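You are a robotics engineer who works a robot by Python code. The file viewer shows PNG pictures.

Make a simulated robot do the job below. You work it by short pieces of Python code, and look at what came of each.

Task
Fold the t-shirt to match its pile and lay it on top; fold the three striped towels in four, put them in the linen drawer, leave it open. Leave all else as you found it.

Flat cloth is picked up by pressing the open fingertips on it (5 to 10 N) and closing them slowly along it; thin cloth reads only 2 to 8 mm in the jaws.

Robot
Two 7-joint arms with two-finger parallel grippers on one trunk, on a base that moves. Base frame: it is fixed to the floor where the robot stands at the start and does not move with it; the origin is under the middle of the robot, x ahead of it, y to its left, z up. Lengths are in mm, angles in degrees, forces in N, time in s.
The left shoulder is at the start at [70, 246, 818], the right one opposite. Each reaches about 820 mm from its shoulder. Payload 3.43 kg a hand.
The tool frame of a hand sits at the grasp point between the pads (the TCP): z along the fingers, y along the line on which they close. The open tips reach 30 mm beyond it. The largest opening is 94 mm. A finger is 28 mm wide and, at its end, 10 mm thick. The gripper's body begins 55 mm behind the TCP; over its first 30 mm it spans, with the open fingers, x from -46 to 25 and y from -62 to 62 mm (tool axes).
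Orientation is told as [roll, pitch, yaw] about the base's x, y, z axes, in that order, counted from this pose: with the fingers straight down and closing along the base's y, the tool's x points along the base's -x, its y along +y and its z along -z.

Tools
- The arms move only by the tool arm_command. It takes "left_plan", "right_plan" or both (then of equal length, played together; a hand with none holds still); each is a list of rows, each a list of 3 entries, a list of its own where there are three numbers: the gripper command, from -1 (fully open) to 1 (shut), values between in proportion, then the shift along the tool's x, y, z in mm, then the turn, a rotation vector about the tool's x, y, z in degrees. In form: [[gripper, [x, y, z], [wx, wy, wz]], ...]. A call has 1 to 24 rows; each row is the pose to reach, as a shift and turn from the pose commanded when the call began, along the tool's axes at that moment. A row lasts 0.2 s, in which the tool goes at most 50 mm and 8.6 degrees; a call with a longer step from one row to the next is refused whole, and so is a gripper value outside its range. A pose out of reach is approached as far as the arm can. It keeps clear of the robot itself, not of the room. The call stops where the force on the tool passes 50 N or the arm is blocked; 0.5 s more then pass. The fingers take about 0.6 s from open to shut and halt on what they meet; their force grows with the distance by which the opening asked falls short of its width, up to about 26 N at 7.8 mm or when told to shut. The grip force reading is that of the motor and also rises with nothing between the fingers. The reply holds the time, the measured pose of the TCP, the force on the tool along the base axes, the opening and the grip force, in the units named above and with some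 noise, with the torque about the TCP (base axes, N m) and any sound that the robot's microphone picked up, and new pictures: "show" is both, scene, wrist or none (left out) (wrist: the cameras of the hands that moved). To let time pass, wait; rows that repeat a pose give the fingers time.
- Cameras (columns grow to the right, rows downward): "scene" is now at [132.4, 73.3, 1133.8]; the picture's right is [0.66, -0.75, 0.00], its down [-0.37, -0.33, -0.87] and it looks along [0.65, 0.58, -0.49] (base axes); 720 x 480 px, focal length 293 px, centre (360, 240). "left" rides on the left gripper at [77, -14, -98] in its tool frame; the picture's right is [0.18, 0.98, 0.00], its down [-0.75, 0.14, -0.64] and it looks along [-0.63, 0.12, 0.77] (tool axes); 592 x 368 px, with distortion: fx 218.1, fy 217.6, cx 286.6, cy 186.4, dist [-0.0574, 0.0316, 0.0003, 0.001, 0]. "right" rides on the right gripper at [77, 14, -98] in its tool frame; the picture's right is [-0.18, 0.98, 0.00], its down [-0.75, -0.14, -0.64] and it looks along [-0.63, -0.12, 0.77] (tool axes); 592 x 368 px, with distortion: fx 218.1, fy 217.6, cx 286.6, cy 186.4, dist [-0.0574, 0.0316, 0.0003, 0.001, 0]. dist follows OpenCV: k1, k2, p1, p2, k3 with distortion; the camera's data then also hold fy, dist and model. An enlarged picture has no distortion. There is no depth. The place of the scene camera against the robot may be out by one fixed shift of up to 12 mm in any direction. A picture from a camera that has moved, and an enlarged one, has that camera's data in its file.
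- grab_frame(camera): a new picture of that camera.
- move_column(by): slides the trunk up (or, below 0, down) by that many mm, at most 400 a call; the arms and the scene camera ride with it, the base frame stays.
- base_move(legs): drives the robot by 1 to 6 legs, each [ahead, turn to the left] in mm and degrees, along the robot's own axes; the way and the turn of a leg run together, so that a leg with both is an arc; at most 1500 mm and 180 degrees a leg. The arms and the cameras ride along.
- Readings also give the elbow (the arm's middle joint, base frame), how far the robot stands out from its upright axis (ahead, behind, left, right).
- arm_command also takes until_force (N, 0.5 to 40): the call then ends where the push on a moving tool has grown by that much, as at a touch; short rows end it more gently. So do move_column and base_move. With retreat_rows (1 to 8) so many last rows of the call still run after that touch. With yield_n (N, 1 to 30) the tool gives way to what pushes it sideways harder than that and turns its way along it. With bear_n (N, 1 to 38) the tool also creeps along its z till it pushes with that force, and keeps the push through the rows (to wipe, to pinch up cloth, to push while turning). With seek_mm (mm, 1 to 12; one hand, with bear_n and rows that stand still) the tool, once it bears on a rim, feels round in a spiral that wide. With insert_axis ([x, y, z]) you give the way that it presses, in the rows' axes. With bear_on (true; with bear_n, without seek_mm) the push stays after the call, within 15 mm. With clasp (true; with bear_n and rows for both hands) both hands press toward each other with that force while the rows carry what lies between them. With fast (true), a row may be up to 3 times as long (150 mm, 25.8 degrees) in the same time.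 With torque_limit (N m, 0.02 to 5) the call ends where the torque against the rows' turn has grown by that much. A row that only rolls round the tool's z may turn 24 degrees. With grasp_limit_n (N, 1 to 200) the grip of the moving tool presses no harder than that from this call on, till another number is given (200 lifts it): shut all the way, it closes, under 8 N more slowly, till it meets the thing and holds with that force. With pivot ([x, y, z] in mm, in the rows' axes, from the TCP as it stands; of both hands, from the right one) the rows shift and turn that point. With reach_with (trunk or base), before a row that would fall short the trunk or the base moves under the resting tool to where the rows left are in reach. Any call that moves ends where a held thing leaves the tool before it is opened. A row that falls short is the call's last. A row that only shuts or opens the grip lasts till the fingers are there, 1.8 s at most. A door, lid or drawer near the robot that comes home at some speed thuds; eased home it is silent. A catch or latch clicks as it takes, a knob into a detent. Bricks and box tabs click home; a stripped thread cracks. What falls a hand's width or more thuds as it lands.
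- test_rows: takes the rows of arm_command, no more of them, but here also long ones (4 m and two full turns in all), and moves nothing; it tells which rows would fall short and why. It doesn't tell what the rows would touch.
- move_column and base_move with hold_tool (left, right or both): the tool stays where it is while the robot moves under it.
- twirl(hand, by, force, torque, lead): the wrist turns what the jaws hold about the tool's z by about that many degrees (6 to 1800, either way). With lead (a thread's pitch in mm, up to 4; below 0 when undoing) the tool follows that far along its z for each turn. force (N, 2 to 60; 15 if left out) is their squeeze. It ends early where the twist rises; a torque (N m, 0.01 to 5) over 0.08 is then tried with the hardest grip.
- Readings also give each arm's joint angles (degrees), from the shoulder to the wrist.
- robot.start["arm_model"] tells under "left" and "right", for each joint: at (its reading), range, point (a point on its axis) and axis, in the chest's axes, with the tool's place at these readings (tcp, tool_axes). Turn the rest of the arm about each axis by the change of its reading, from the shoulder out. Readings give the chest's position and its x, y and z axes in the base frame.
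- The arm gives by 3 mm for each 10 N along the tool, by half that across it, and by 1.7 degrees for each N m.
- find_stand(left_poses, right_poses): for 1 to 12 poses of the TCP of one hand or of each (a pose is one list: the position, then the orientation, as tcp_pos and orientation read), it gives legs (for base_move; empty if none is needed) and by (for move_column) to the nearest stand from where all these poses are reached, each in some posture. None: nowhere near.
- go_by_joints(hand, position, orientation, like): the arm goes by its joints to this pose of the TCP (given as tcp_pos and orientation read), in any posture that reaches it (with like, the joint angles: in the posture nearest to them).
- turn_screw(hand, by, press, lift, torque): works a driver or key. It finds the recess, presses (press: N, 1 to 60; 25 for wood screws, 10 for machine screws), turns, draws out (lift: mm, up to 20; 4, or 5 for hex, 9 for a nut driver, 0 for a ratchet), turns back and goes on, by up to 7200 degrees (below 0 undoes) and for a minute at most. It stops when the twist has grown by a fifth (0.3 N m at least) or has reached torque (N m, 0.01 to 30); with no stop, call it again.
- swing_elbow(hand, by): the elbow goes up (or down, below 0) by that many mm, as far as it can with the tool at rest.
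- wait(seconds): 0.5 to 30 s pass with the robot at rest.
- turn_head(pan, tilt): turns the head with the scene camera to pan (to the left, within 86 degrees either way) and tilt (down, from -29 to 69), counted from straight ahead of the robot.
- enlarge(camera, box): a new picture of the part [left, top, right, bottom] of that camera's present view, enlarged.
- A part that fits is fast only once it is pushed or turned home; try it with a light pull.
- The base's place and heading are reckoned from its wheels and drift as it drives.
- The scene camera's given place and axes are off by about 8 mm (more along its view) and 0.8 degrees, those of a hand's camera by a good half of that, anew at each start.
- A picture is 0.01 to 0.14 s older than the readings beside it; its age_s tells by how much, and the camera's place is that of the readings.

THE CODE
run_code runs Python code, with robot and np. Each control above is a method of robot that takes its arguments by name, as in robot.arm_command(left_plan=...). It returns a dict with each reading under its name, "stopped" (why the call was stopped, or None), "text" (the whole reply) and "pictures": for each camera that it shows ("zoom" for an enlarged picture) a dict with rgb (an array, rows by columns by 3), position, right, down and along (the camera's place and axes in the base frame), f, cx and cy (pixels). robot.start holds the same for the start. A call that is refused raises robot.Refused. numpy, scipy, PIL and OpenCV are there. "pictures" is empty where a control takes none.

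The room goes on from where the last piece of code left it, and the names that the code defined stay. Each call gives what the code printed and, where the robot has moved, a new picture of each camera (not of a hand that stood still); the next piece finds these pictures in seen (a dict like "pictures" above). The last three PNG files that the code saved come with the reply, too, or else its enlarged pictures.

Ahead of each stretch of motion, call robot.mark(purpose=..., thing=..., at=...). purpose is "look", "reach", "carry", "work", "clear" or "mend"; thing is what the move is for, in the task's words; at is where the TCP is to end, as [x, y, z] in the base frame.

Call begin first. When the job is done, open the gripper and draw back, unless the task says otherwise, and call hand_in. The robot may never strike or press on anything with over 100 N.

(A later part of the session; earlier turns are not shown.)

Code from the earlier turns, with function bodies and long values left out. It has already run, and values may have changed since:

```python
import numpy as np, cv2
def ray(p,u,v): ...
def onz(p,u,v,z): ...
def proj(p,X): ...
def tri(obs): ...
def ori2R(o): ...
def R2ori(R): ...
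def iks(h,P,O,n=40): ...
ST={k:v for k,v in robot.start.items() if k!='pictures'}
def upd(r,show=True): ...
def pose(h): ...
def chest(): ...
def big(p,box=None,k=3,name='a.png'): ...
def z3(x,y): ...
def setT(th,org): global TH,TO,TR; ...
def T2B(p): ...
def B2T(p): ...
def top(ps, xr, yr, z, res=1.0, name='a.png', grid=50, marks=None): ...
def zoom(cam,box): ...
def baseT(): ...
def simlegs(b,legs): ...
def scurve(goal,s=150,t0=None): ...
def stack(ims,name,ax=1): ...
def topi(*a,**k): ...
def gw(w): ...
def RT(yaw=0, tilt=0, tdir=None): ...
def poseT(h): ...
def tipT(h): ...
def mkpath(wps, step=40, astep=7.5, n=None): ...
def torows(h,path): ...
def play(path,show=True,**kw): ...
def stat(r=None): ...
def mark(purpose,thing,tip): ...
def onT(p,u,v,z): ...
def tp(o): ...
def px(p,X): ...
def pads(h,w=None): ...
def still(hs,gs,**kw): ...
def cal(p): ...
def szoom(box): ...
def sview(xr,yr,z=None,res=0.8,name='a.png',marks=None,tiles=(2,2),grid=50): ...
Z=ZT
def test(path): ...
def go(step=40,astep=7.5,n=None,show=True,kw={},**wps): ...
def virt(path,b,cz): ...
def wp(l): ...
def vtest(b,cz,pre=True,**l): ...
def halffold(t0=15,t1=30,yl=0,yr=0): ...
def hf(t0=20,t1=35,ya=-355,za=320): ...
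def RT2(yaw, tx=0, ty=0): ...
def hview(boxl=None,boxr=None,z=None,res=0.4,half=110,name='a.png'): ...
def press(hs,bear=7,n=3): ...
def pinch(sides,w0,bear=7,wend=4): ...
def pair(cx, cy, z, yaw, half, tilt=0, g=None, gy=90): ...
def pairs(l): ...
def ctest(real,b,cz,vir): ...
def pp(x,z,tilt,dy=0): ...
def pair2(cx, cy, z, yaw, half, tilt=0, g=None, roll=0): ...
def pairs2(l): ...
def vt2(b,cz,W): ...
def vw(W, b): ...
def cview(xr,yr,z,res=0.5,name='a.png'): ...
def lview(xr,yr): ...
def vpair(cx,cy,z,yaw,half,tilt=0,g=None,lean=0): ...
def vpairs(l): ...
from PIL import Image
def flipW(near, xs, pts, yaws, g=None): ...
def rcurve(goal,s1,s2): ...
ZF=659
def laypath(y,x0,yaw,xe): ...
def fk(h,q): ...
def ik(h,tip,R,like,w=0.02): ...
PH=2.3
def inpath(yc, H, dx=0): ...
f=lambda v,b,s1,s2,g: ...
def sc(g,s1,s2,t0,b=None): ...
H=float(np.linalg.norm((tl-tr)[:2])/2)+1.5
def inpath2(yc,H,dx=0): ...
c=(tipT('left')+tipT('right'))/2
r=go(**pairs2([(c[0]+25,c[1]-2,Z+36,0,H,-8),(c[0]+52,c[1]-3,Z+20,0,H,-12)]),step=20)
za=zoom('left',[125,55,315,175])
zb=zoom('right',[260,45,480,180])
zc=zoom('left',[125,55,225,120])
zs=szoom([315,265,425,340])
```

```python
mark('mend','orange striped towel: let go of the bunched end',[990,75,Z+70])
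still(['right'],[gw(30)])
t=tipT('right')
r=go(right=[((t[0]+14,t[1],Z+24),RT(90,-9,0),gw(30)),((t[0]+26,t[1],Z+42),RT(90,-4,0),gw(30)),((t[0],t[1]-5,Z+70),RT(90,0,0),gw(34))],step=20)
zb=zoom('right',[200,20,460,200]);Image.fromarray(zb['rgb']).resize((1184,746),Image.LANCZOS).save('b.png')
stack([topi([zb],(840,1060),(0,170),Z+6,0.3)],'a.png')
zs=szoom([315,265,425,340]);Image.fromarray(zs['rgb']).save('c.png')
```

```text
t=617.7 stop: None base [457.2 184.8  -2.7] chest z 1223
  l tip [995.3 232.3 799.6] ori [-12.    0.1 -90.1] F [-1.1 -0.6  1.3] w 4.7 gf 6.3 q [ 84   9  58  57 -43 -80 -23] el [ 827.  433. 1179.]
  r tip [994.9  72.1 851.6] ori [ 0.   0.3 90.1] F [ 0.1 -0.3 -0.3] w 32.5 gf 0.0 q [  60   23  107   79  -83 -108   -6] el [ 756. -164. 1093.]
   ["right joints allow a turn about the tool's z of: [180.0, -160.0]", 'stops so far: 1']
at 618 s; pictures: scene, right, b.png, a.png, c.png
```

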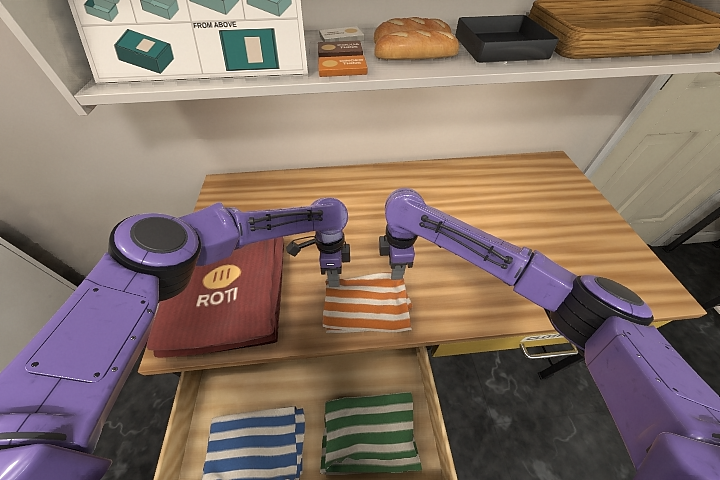

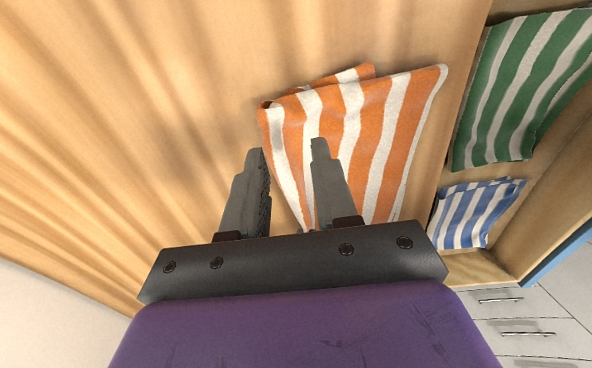

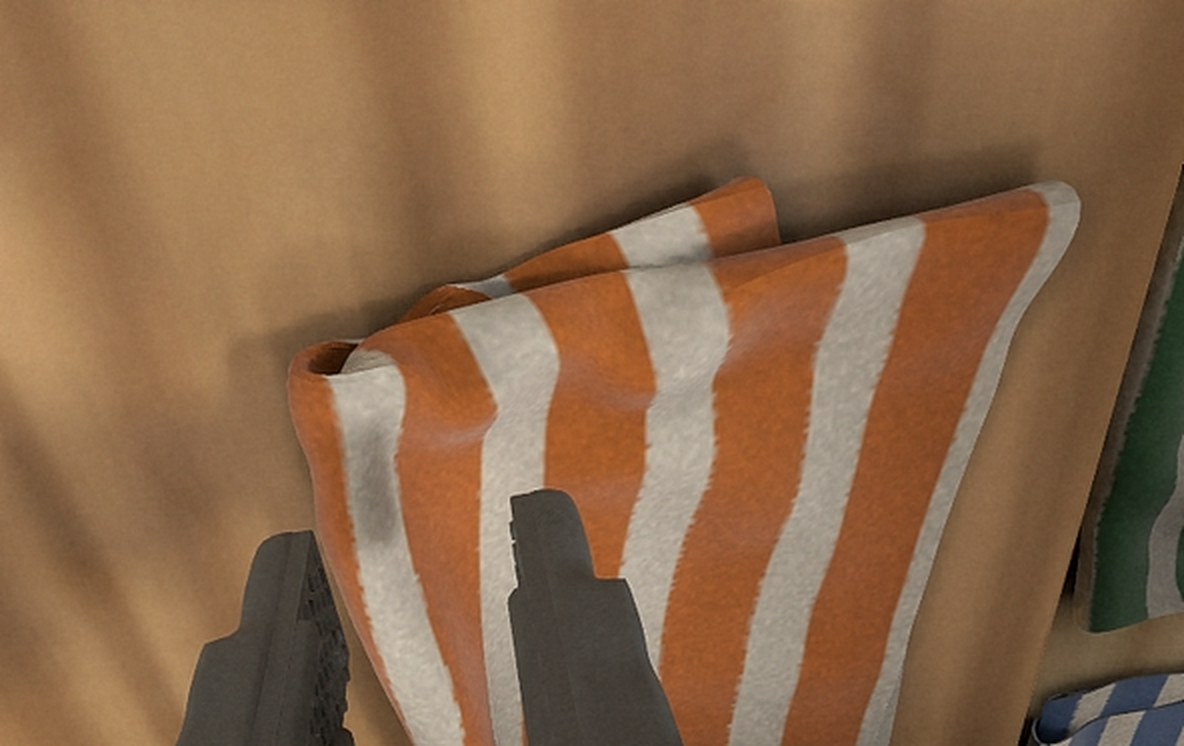

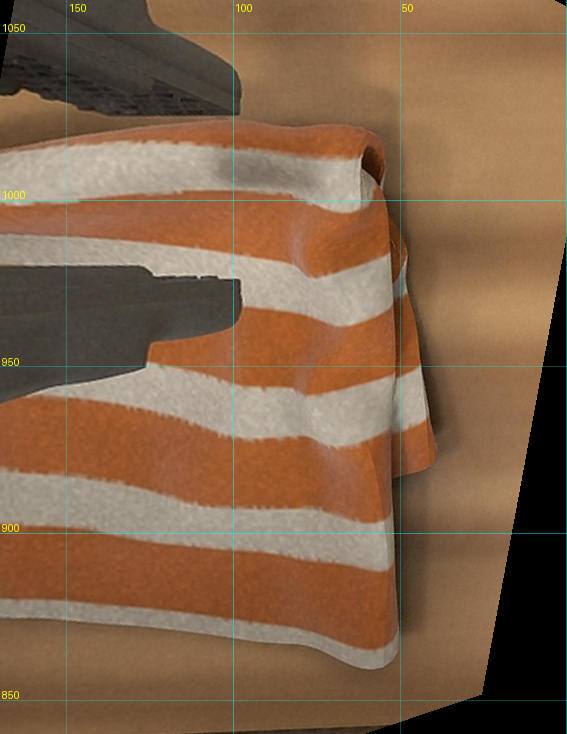

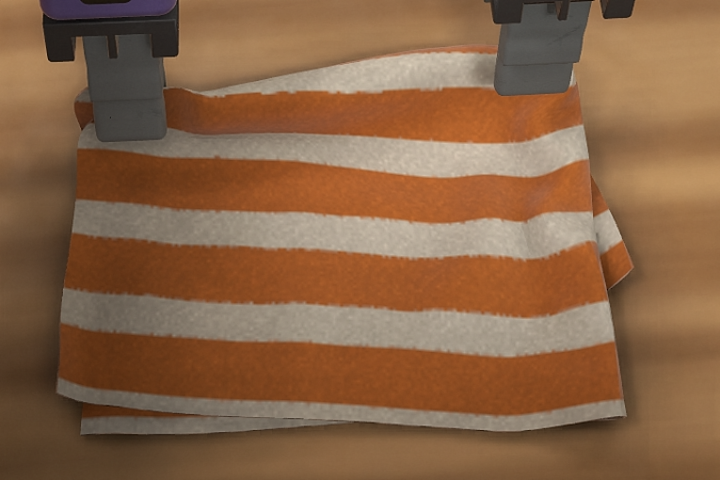

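```python
mark('mend','orange striped towel: corner of its top half',[879,74,Z])
r=go(right=[((900,73,Z+62),RT(90,2,0),gw(35)),((879,74,Z+34),RT(90,2,0),gw(35))],step=30)
zb=zoom('right',[180,50,380,200]);Image.fromarray(zb['rgb']).resize((1184,746),Image.LANCZOS).save('b.png')
stack([topi([zb],(830,970),(10,140),Z+4,0.2,marks=pads('right'))],'a.png')
```

```text
t=619.3 stop: None base [457.2 184.8  -2.7] chest z 1223
  l tip [995.3 232.3 799.6] ori [-12.    0.1 -90.1] F [-0.5  0.7  0.9] w 4.7 gf 6.7 q [ 84   9  58  57 -43 -80 -23] el [ 827.  433. 1179.]
  r tip [879.5  74.5 814.5] ori [-2.1 -0.2 90. ] F [0.1 0.4 0.3] w 35.6 gf 0.0 q [  51   35  102  106  -93 -104    8] el [ 710. -219. 1069.]
   ["right joints allow a turn about the tool's z of: [160.0, -180.0]", 'stops so far: 1']
at 619 s; pictures: scene, right, b.png, a.png
```

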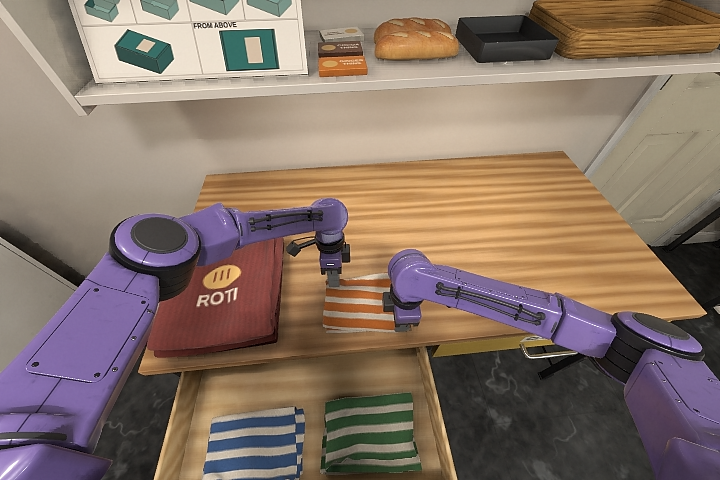

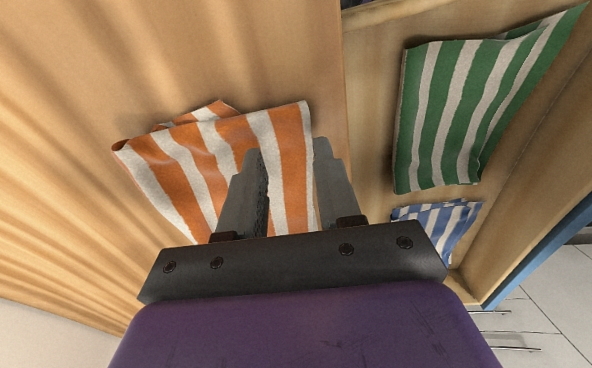

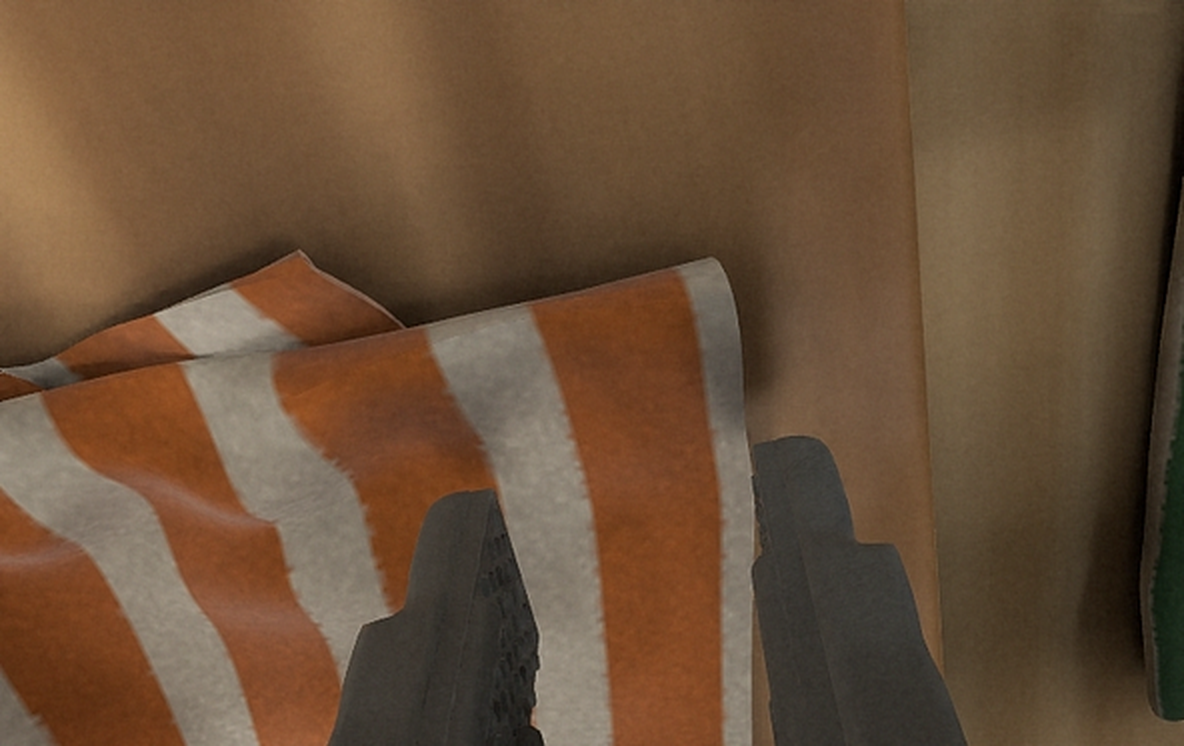

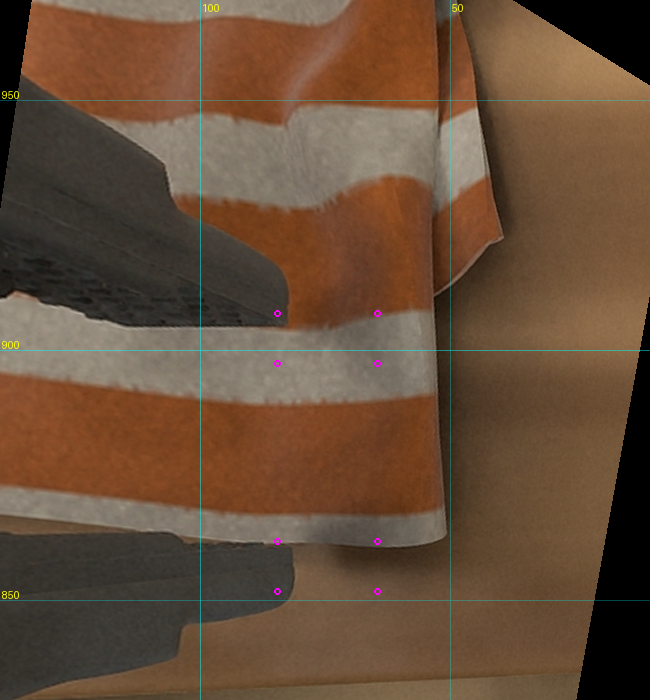

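```python
r=go(right=[((872,73,Z+22),RT(90,2,0),gw(32)),((872,73,Z+4),RT(90,2,0),gw(32))],step=14,show=False)
press(['right']);r=pinch(dict(right=-1),32,wend=5)
r=go(right=[((890,73,Z+35),RT(90,2,0),1),((935,73,Z+85),RT(90,4,0),1),((1005,75,Z+112),RT(90,8,0),1)],step=20)
zb=zoom('right',[180,0,460,200]);Image.fromarray(zb['rgb']).resize((1184,746),Image.LANCZOS).save('b.png')
zs=szoom([315,235,435,340]);Image.fromarray(zs['rgb']).save('c.png')
```

```text
t=622.7 stop: None base [457.2 184.7  -2.7] chest z 1222
  l tip [994.6 232.4 800.1] ori [-12.    0.1 -90.1] F [-1.   0.5  1. ] w 4.7 gf 6.1 q [ 84   9  58  58 -43 -80 -22] el [ 827.  433. 1178.]
  r tip [884.3  73.1 782.5] ori [-2.2 -0.1 90.2] F [-2.5  0.5  6.4] w 4.3 gf 3.0 q [ 49  34 100 101 -97 -99   4] el [ 707. -212. 1059.]
   ["right joints allow a turn about the tool's z of: [170.0, -170.0]", 'stops so far: 1']
t=625.0 stop: None base [457.2 184.8  -2.7] chest z 1221
  l tip [995.5 232.2 799.6] ori [-12.    0.  -90.1] F [-0.8 -0.4  0.8] w 4.7 gf 6.3 q [ 84   9  58  58 -43 -80 -22] el [ 827.  433. 1178.]
  r tip [1006.7   74.6  889.8] ori [-7.5  0.4 89.7] F [-0.6  0.7 -0.4] w 2.5 gf 26.0 q [  63   26  107   87  -86 -107   -2] el [ 758. -178. 1106.]
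   ["right joints allow a turn about the tool's z of: [170.0, -170.0]", 'stops so far: 1']
at 625 s; pictures: scene, right, b.png, c.png
```

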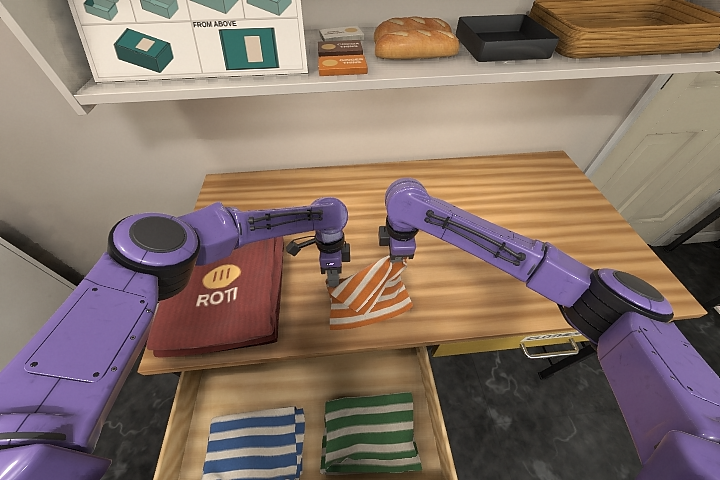

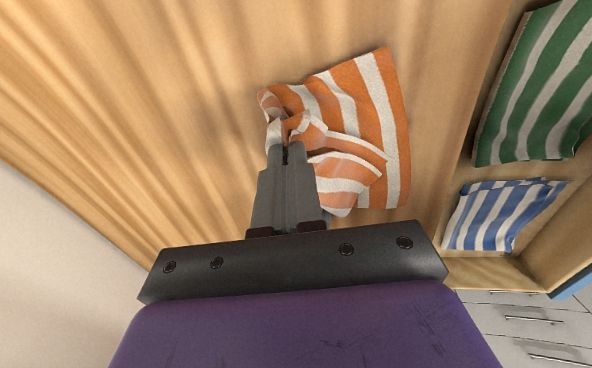

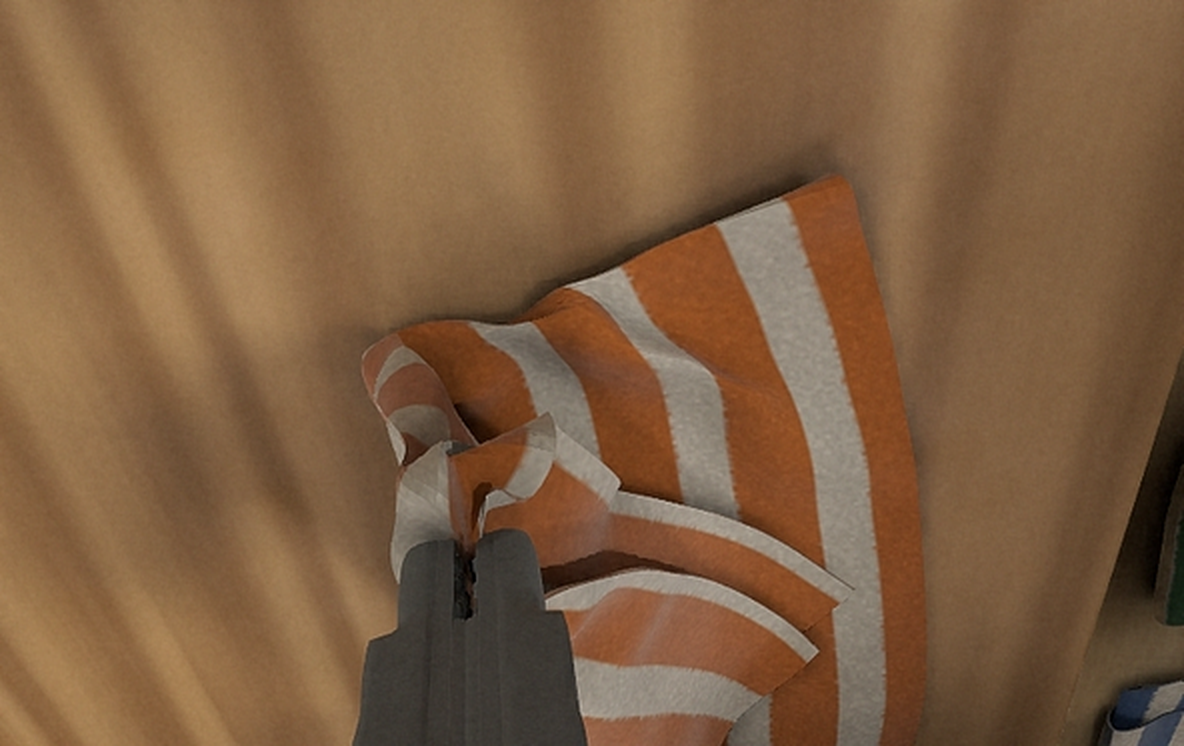

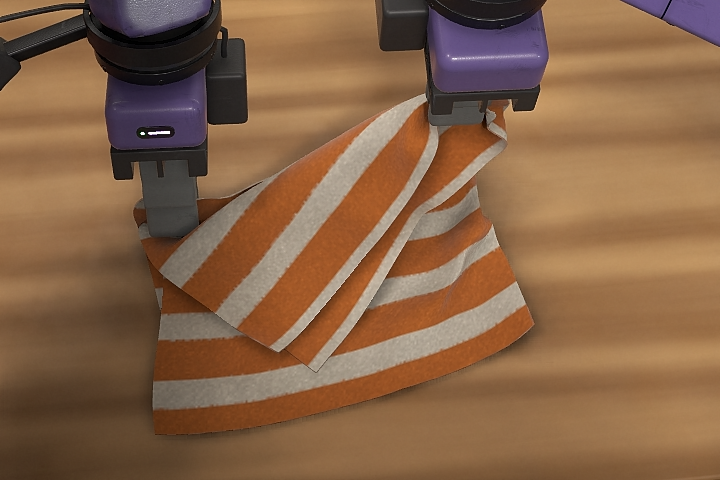

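```python
mark('mend','orange striped towel: lay the second fold open',[1085,80,Z+35])
r=go(right=[((1050,77,Z+85),RT(90,6,0),1),((1085,80,Z+35),RT(90,4,0),1)],step=22,show=False)
still(['left','right'],[gw(34)])
mark('mend','orange striped towel: corners of its lower half',[893,220,Z+35])
r=go(left=[((1003,232,Z+50),RT(-90,-6,0),gw(36)),((960,228,Z+85),RT(-88,0,0),gw(40)),((895,222,Z+50),RT(-84,2,6),gw(42))],
     right=[((1088,80,Z+75),RT(90,2,0),gw(36)),((1010,72,Z+95),RT(98,2,8),gw(40)),((928,66,Z+50),RT(108,2,18),gw(42))],step=28)
hview(z=Z+3,half=80,res=0.3)
zs=szoom([315,235,435,340]);Image.fromarray(zs['rgb']).save('c.png')
```

```text
t=629.6 stop: None base [457.2 184.8  -2.7] chest z 1223
  l tip [894.6 221.8 831.2] ori [  1.6  -0.3 -84.1] F [-1.  -0.2 -0.2] w 42.5 gf 0.0 q [102  16  48 102 -71 -58  15] el [ 824.  474. 1264.]
  r tip [927.7  65.5 830.7] ori [ -1.7   0.  108.2] F [0.1 0.6 0.2] w 40.3 gf 0.1 q [  53   32  106   97  -88 -106  -17] el [ 723. -206. 1073.]
   ["left joints allow a turn about the tool's z of: [190.0, -200.0]", "right joints allow a turn about the tool's z of: [190.0, -150.0]", 'stops so far: 1']
at 630 s; pictures: scene, right, left, a.png, c.png
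```

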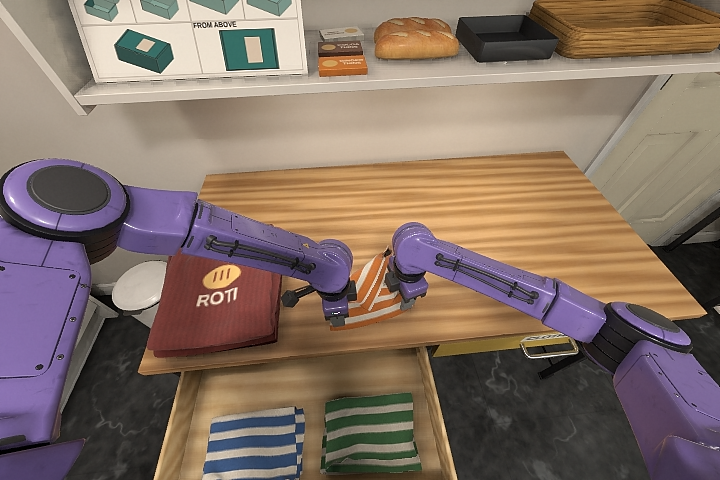

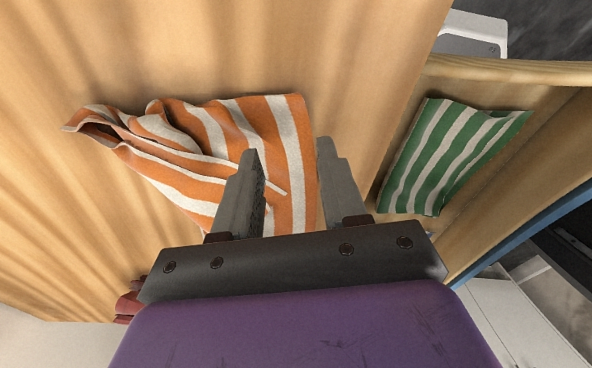

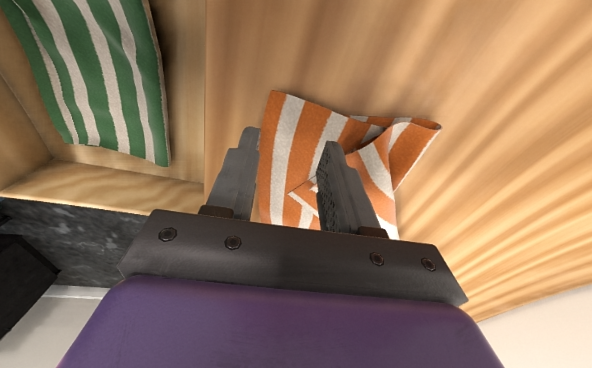

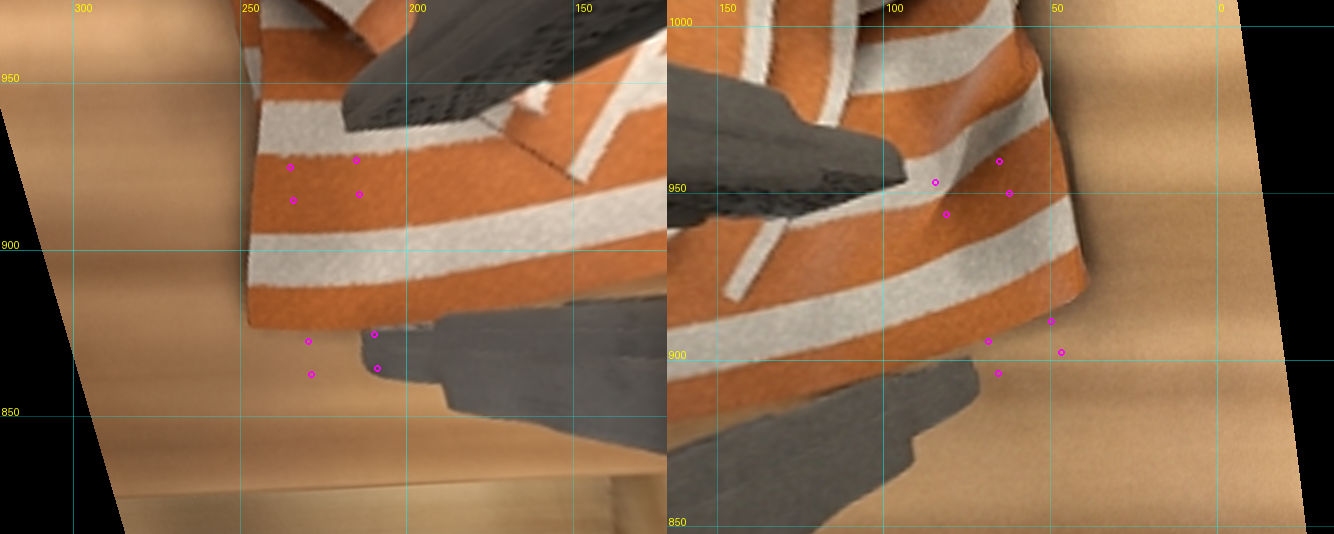

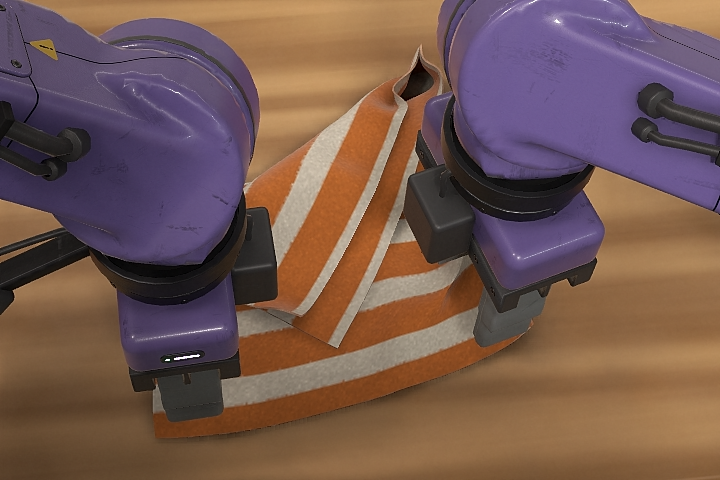

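```python
RL=RT(-87,2,3);RR=RT(110,2,20)
r=go(left=[((893,220,Z+22),RL,gw(42)),((893,220,Z+4),RL,gw(42))],right=[((923,66,Z+22),RR,gw(40)),((923,66,Z+4),RR,gw(40))],step=16,show=False)
press(['left','right']);r=pinch(dict(left=1,right=-1),41,wend=5)
za=zoom('left',[200,70,400,200]);zb=zoom('right',[190,70,390,200])
stack([za['rgb'],zb['rgb']],'a.png')
```

```text
t=633.9 stop: None base [457.2 184.8  -2.7] chest z 1222
  l tip [910.1 220.6 782.2] ori [  2.1   0.1 -86.9] F [-2.3 -0.6  4.8] w 2.5 gf 25.9 q [ 95  13  47  93 -75 -56   9] el [ 829.  459. 1225.]
  r tip [939.3  72.2 782.1] ori [ -2.4  -0.2 109.9] F [-2.4 -0.3  6.8] w 9.0 gf 26.0 q [ 51  28 104  88 -96 -98 -25] el [ 723. -187. 1057.]
   ["left joints allow a turn about the tool's z of: [180.0, -210.0]", "right joints allow a turn about the tool's z of: [200.0, -140.0]", 'stops so far: 1']
at 634 s; pictures: scene, right, left, a.png
```

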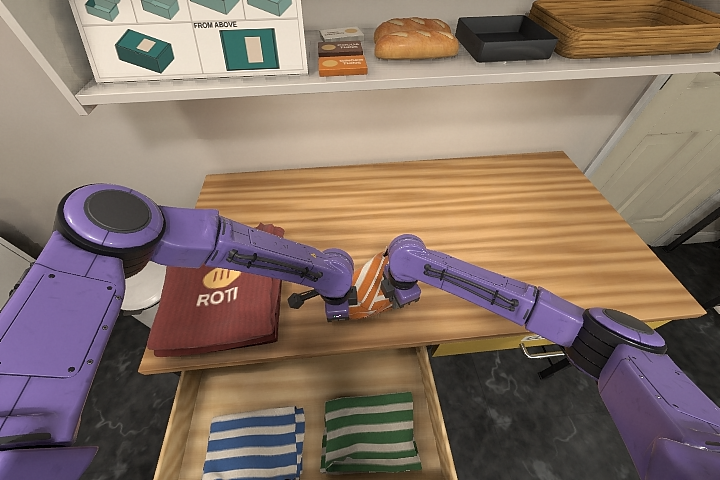

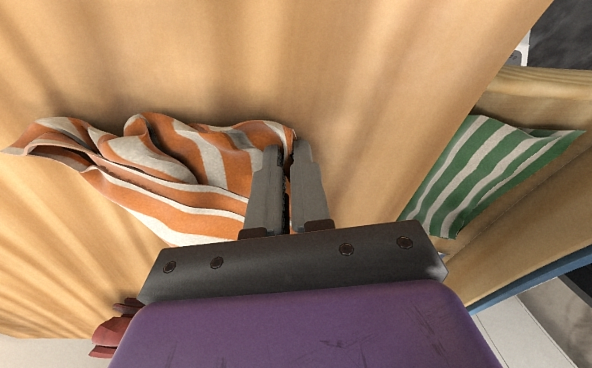

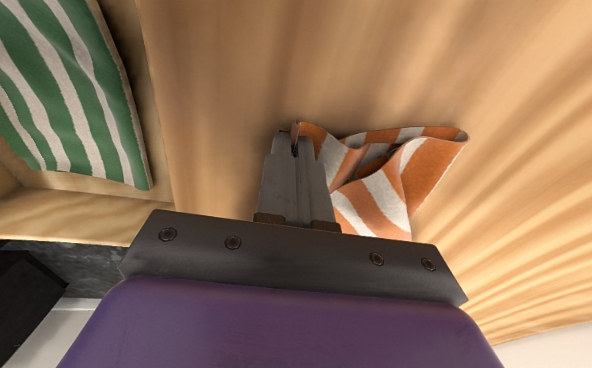

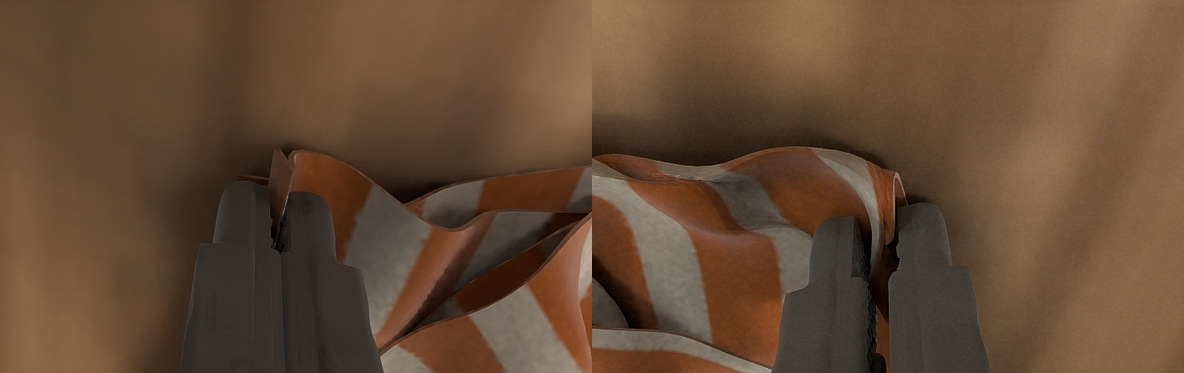

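```python
mark('mend','orange striped towel: hang it and lay it flat again',[800,230,Z+290])
r=go(left=[((910,221,Z+45),RT(-86,0,0),1)],right=[((935,70,Z+45),RT(103,0,0),1)],step=18)
za=zoom('left',[220,40,420,180]);zb=zoom('right',[190,40,390,180])
Image.fromarray(za['rgb']).resize((1184,746),Image.LANCZOS).save('a.png');Image.fromarray(zb['rgb']).save('b.png')
zs=szoom([315,255,435,350]);Image.fromarray(zs['rgb']).save('c.png')
```

```text
t=635.0 stop: None base [457.2 184.8  -2.7] chest z 1223
  l tip [911.3 221.3 823.6] ori [  0.2   0.3 -86. ] F [-0.9  0.1  0.1] w 2.5 gf 26.4 q [100  16  48  97 -67 -59   8] el [ 826.  469. 1253.]
  r tip [936.4  69.9 823.8] ori [  0.3   0.2 102.9] F [ 0.   0.3 -0.4] w 3.1 gf 11.0 q [  54   29  105   92  -87 -106  -13] el [ 732. -192. 1074.]
   ["left joints allow a turn about the tool's z of: [180.0, -210.0]", "right joints allow a turn about the tool's z of: [180.0, -160.0]", 'stops so far: 1']
at 635 s; pictures: scene, right, left, a.png, b.png, c.png
```

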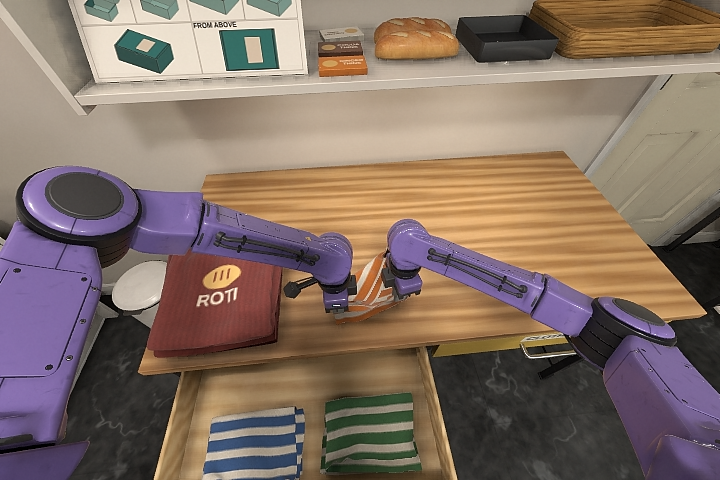

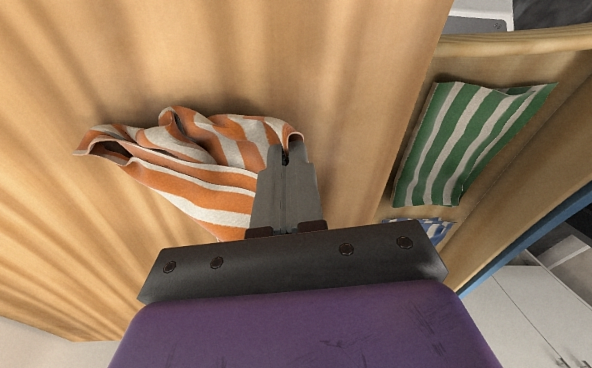

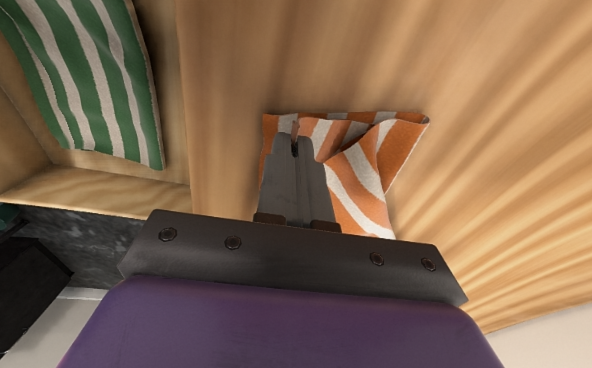

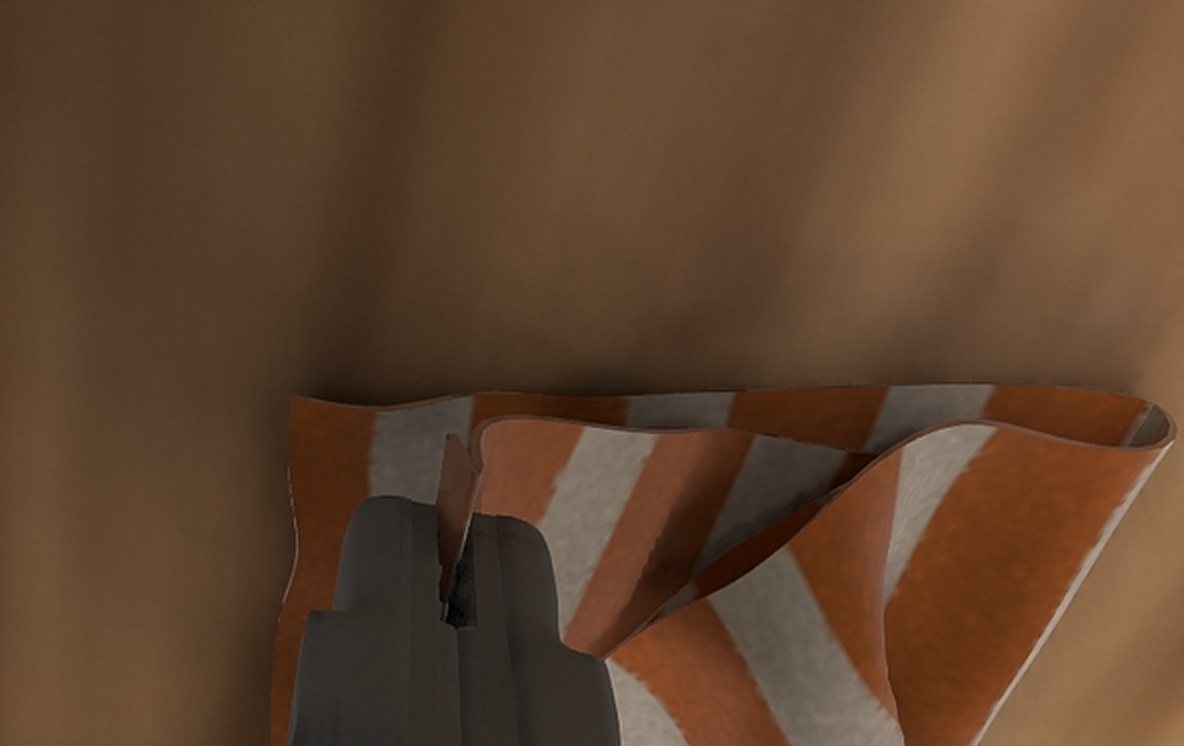

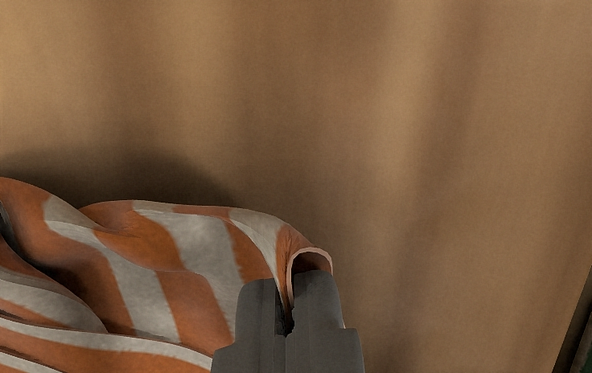

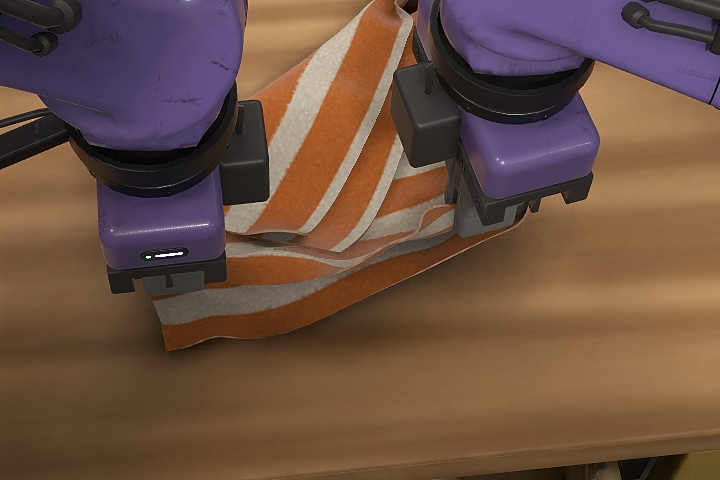

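```python
print(onT(za,146,197,Z+3),onT(za,147,280,Z+3))
mark('mend','orange striped towel: pinch both layers anew',[910,220,Z+14])
RL=RT(-86,4,4);RR=RT(106,4,16)
r=go(left=[((921,220,Z+13),RL,1)],right=[((940,70,Z+13),RR,1)],step=16,show=False)
r=go(left=[((916,219.5,Z+14),RL,gw(24)),((906,219,Z+16),RL,gw(46))],right=[((935,68.5,Z+14),RR,gw(24)),((924,65.5,Z+16),RR,gw(46))],step=6)
hview(z=Z+3,half=70,res=0.27)
za=zoom('left',[200,60,400,200]);zb=zoom('right',[190,60,390,200])
stack([za['rgb'],zb['rgb']],'b.png')
```

```text
[890.7 231.3 784. ] [896.2 204.  784. ]
t=637.1 stop: None base [457.2 184.8  -2.7] chest z 1221
  l tip [906.1 219.7 797. ] ori [  4.1  -0.2 -86. ] F [-1.  -0.8  0.6] w 45.6 gf 0.1 q [ 99  13  45  98 -77 -54  15] el [ 828.  459. 1244.]
  r tip [923.8  65.3 797.1] ori [ -4.1   0.  106.1] F [ 0.2 -0.1  0.3] w 46.2 gf 0.0 q [ 51  33 103  97 -96 -98 -17] el [ 715. -209. 1064.]
   ["left joints allow a turn about the tool's z of: [190.0, -200.0]", "right joints allow a turn about the tool's z of: [190.0, -150.0]", 'stops so far: 1']
at 637 s; pictures: scene, right, left, a.png, b.png
```

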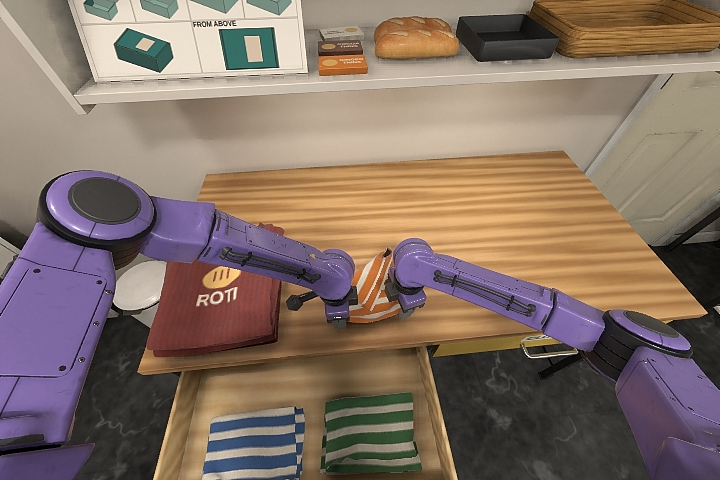

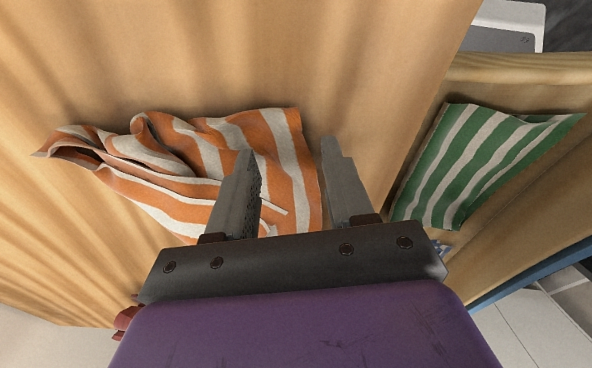

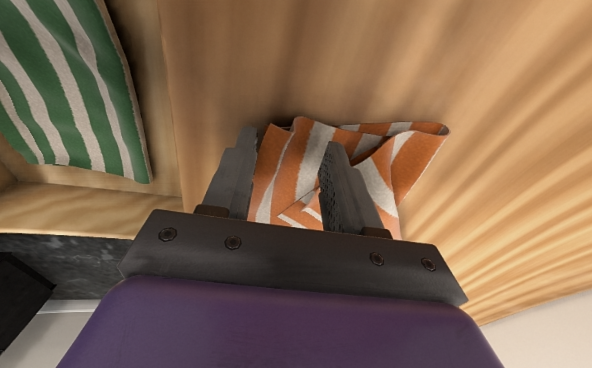

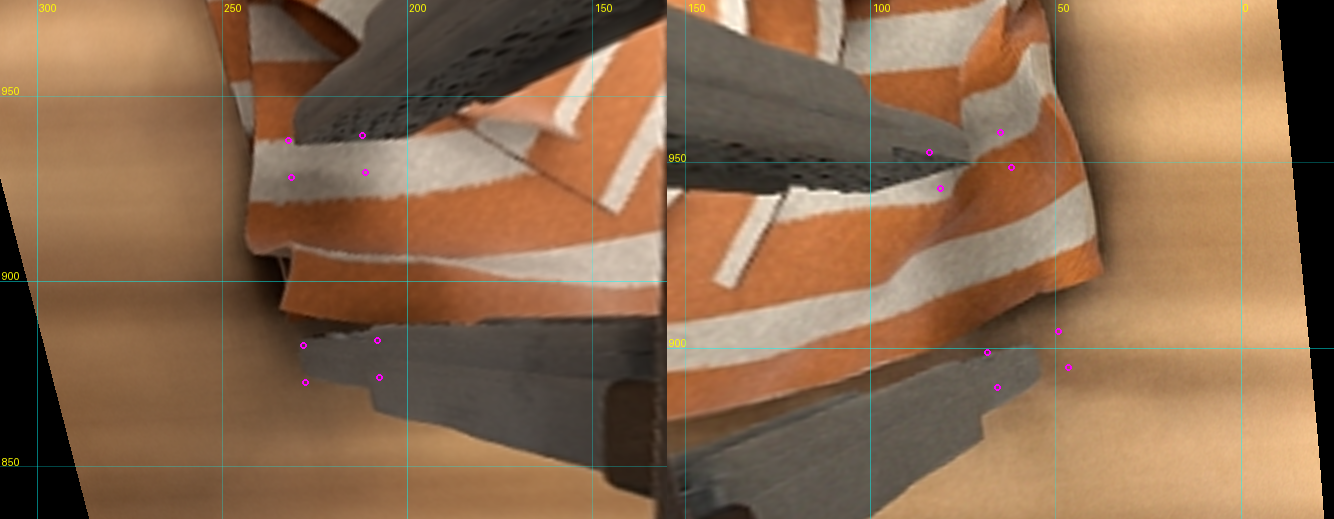

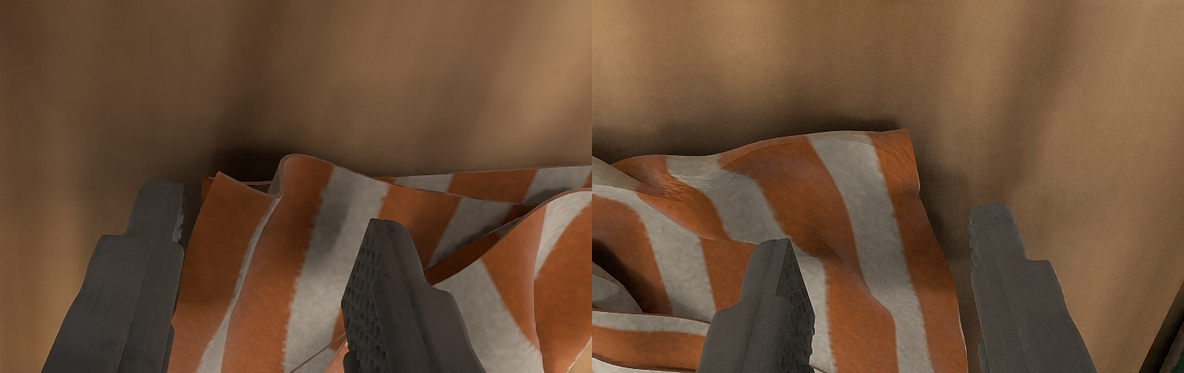

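```python
RL=RT(-88,3.4,2);RR=RT(108,3.4,18)
r=go(left=[((907.5,212,Z+12),RL,gw(46)),((907.5,212,Z+4),RL,gw(46))],right=[((927,65,Z+12),RR,gw(42)),((927,65,Z+4),RR,gw(42))],step=10,show=False)
t0={h:TR.T@np.array(ST[h+'_torque']) for h in('left','right')};f0={h:TR.T@np.array(ST[h+'_force']) for h in t0}
press(['left','right']);stat()
for h in t0:
    t=TR.T@np.array(ST[h+'_torque'])-t0[h];F=TR.T@np.array(ST[h+'_force'])-f0[h]
    print(h,t.round(3).tolist(),F,'centre of pressure x offset %.0f mm'%(-(t[1]+0.03*F[0])/F[2]*1000))
```

```text
t=639.2 stop: None base [457.2 184.8  -2.7] chest z 1223
  l tip [907.3 211.4 781.8] ori [  3.3   0.1 -88.2] F [ 0.8  0.9 10.1] w 45.3 gf 0.1 q [ 95  12  46  94 -77 -55  11] el [ 830.  450. 1228.]
  r tip [926.9  64.9 781.9] ori [ -3.3   0.2 107.7] F [ 0.4 -1.4  9.6] w 42.2 gf 0.1 q [ 49  31 104  93 -97 -97 -21] el [ 714. -201. 1058.]
left [-0.031, 0.262, 0.01] [ 1.6  1.7 10.2] centre of pressure x offset -30 mm
right [-0.021, 0.312, 0.04] [ 0.9 -1.7  8.7] centre of pressure x offset -39 mm
at 639 s; pictures: scene, right, left
```

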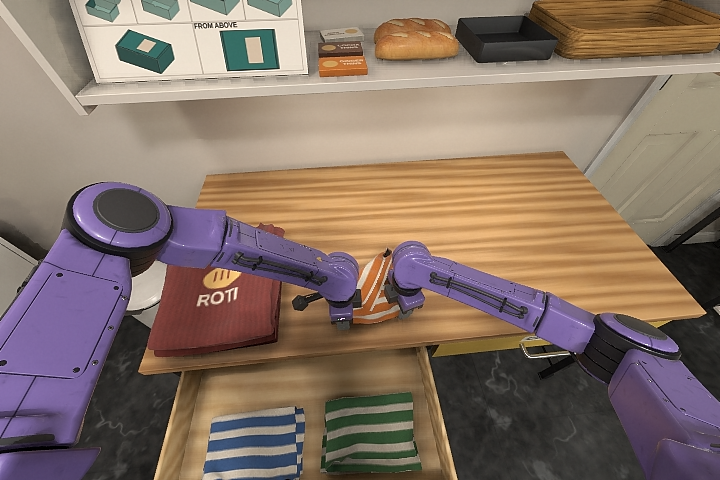

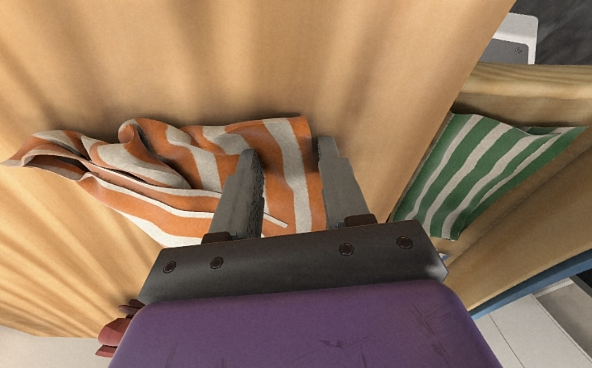

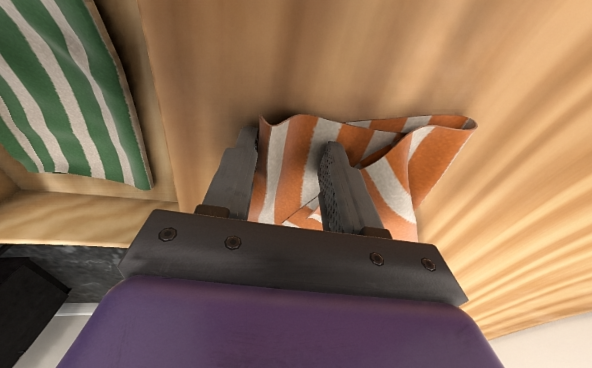

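```python
r=pinch(dict(left=1,right=-1),44,wend=6)
r=go(left=[((922,213,Z+40),RT(-86,0,0),1)],right=[((940,66,Z+40),RT(101,0,0),1)],step=18)
za=zoom('left',[220,60,400,180]);zb=zoom('right',[190,60,370,180])
stack([za['rgb'],zb['rgb']],'a.png')
zs=szoom([315,255,435,350]);Image.fromarray(zs['rgb']).save('c.png')
```

```text
t=640.8 stop: None base [457.2 184.8  -2.7] chest z 1223
  l tip [925.5 211.6 782. ] ori [  3.7   0.2 -88. ] F [-2.1 -0.2  6. ] w 7.1 gf 10.8 q [ 94  11  47  90 -74 -55   7] el [ 830.  447. 1224.]
  r tip [943.9  71.4 782.7] ori [ -3.1  -0.1 108. ] F [-1.6 -0.5  6.6] w 5.6 gf 5.7 q [ 51  28 104  88 -96 -96 -24] el [ 724. -188. 1060.]
   ["left joints allow a turn about the tool's z of: [180.0, -210.0]", "right joints allow a turn about the tool's z of: [200.0, -140.0]", 'stops so far: 1']
t=642.1 stop: None base [457.2 184.8  -2.7] chest z 1223
  l tip [923.1 213.3 817.6] ori [ -0.1   0.2 -86. ] F [-1.1 -1.1  0.2] w 7.1 gf 11.4 q [ 98  14  49  92 -65 -60   5] el [ 828.  459. 1245.]
  r tip [941.   65.4 818.2] ori [ -0.1   0.  101.2] F [ 0.1  0.4 -0.3] w 3.4 gf 26.2 q [  54   30  105   91  -88 -104  -13] el [ 731. -194. 1075.]
   ["left joints allow a turn about the tool's z of: [180.0, -210.0]", "right joints allow a turn about the tool's z of: [180.0, -160.0]", 'stops so far: 1']
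at 642 s; pictures: scene, right, left, a.png, c.png
```

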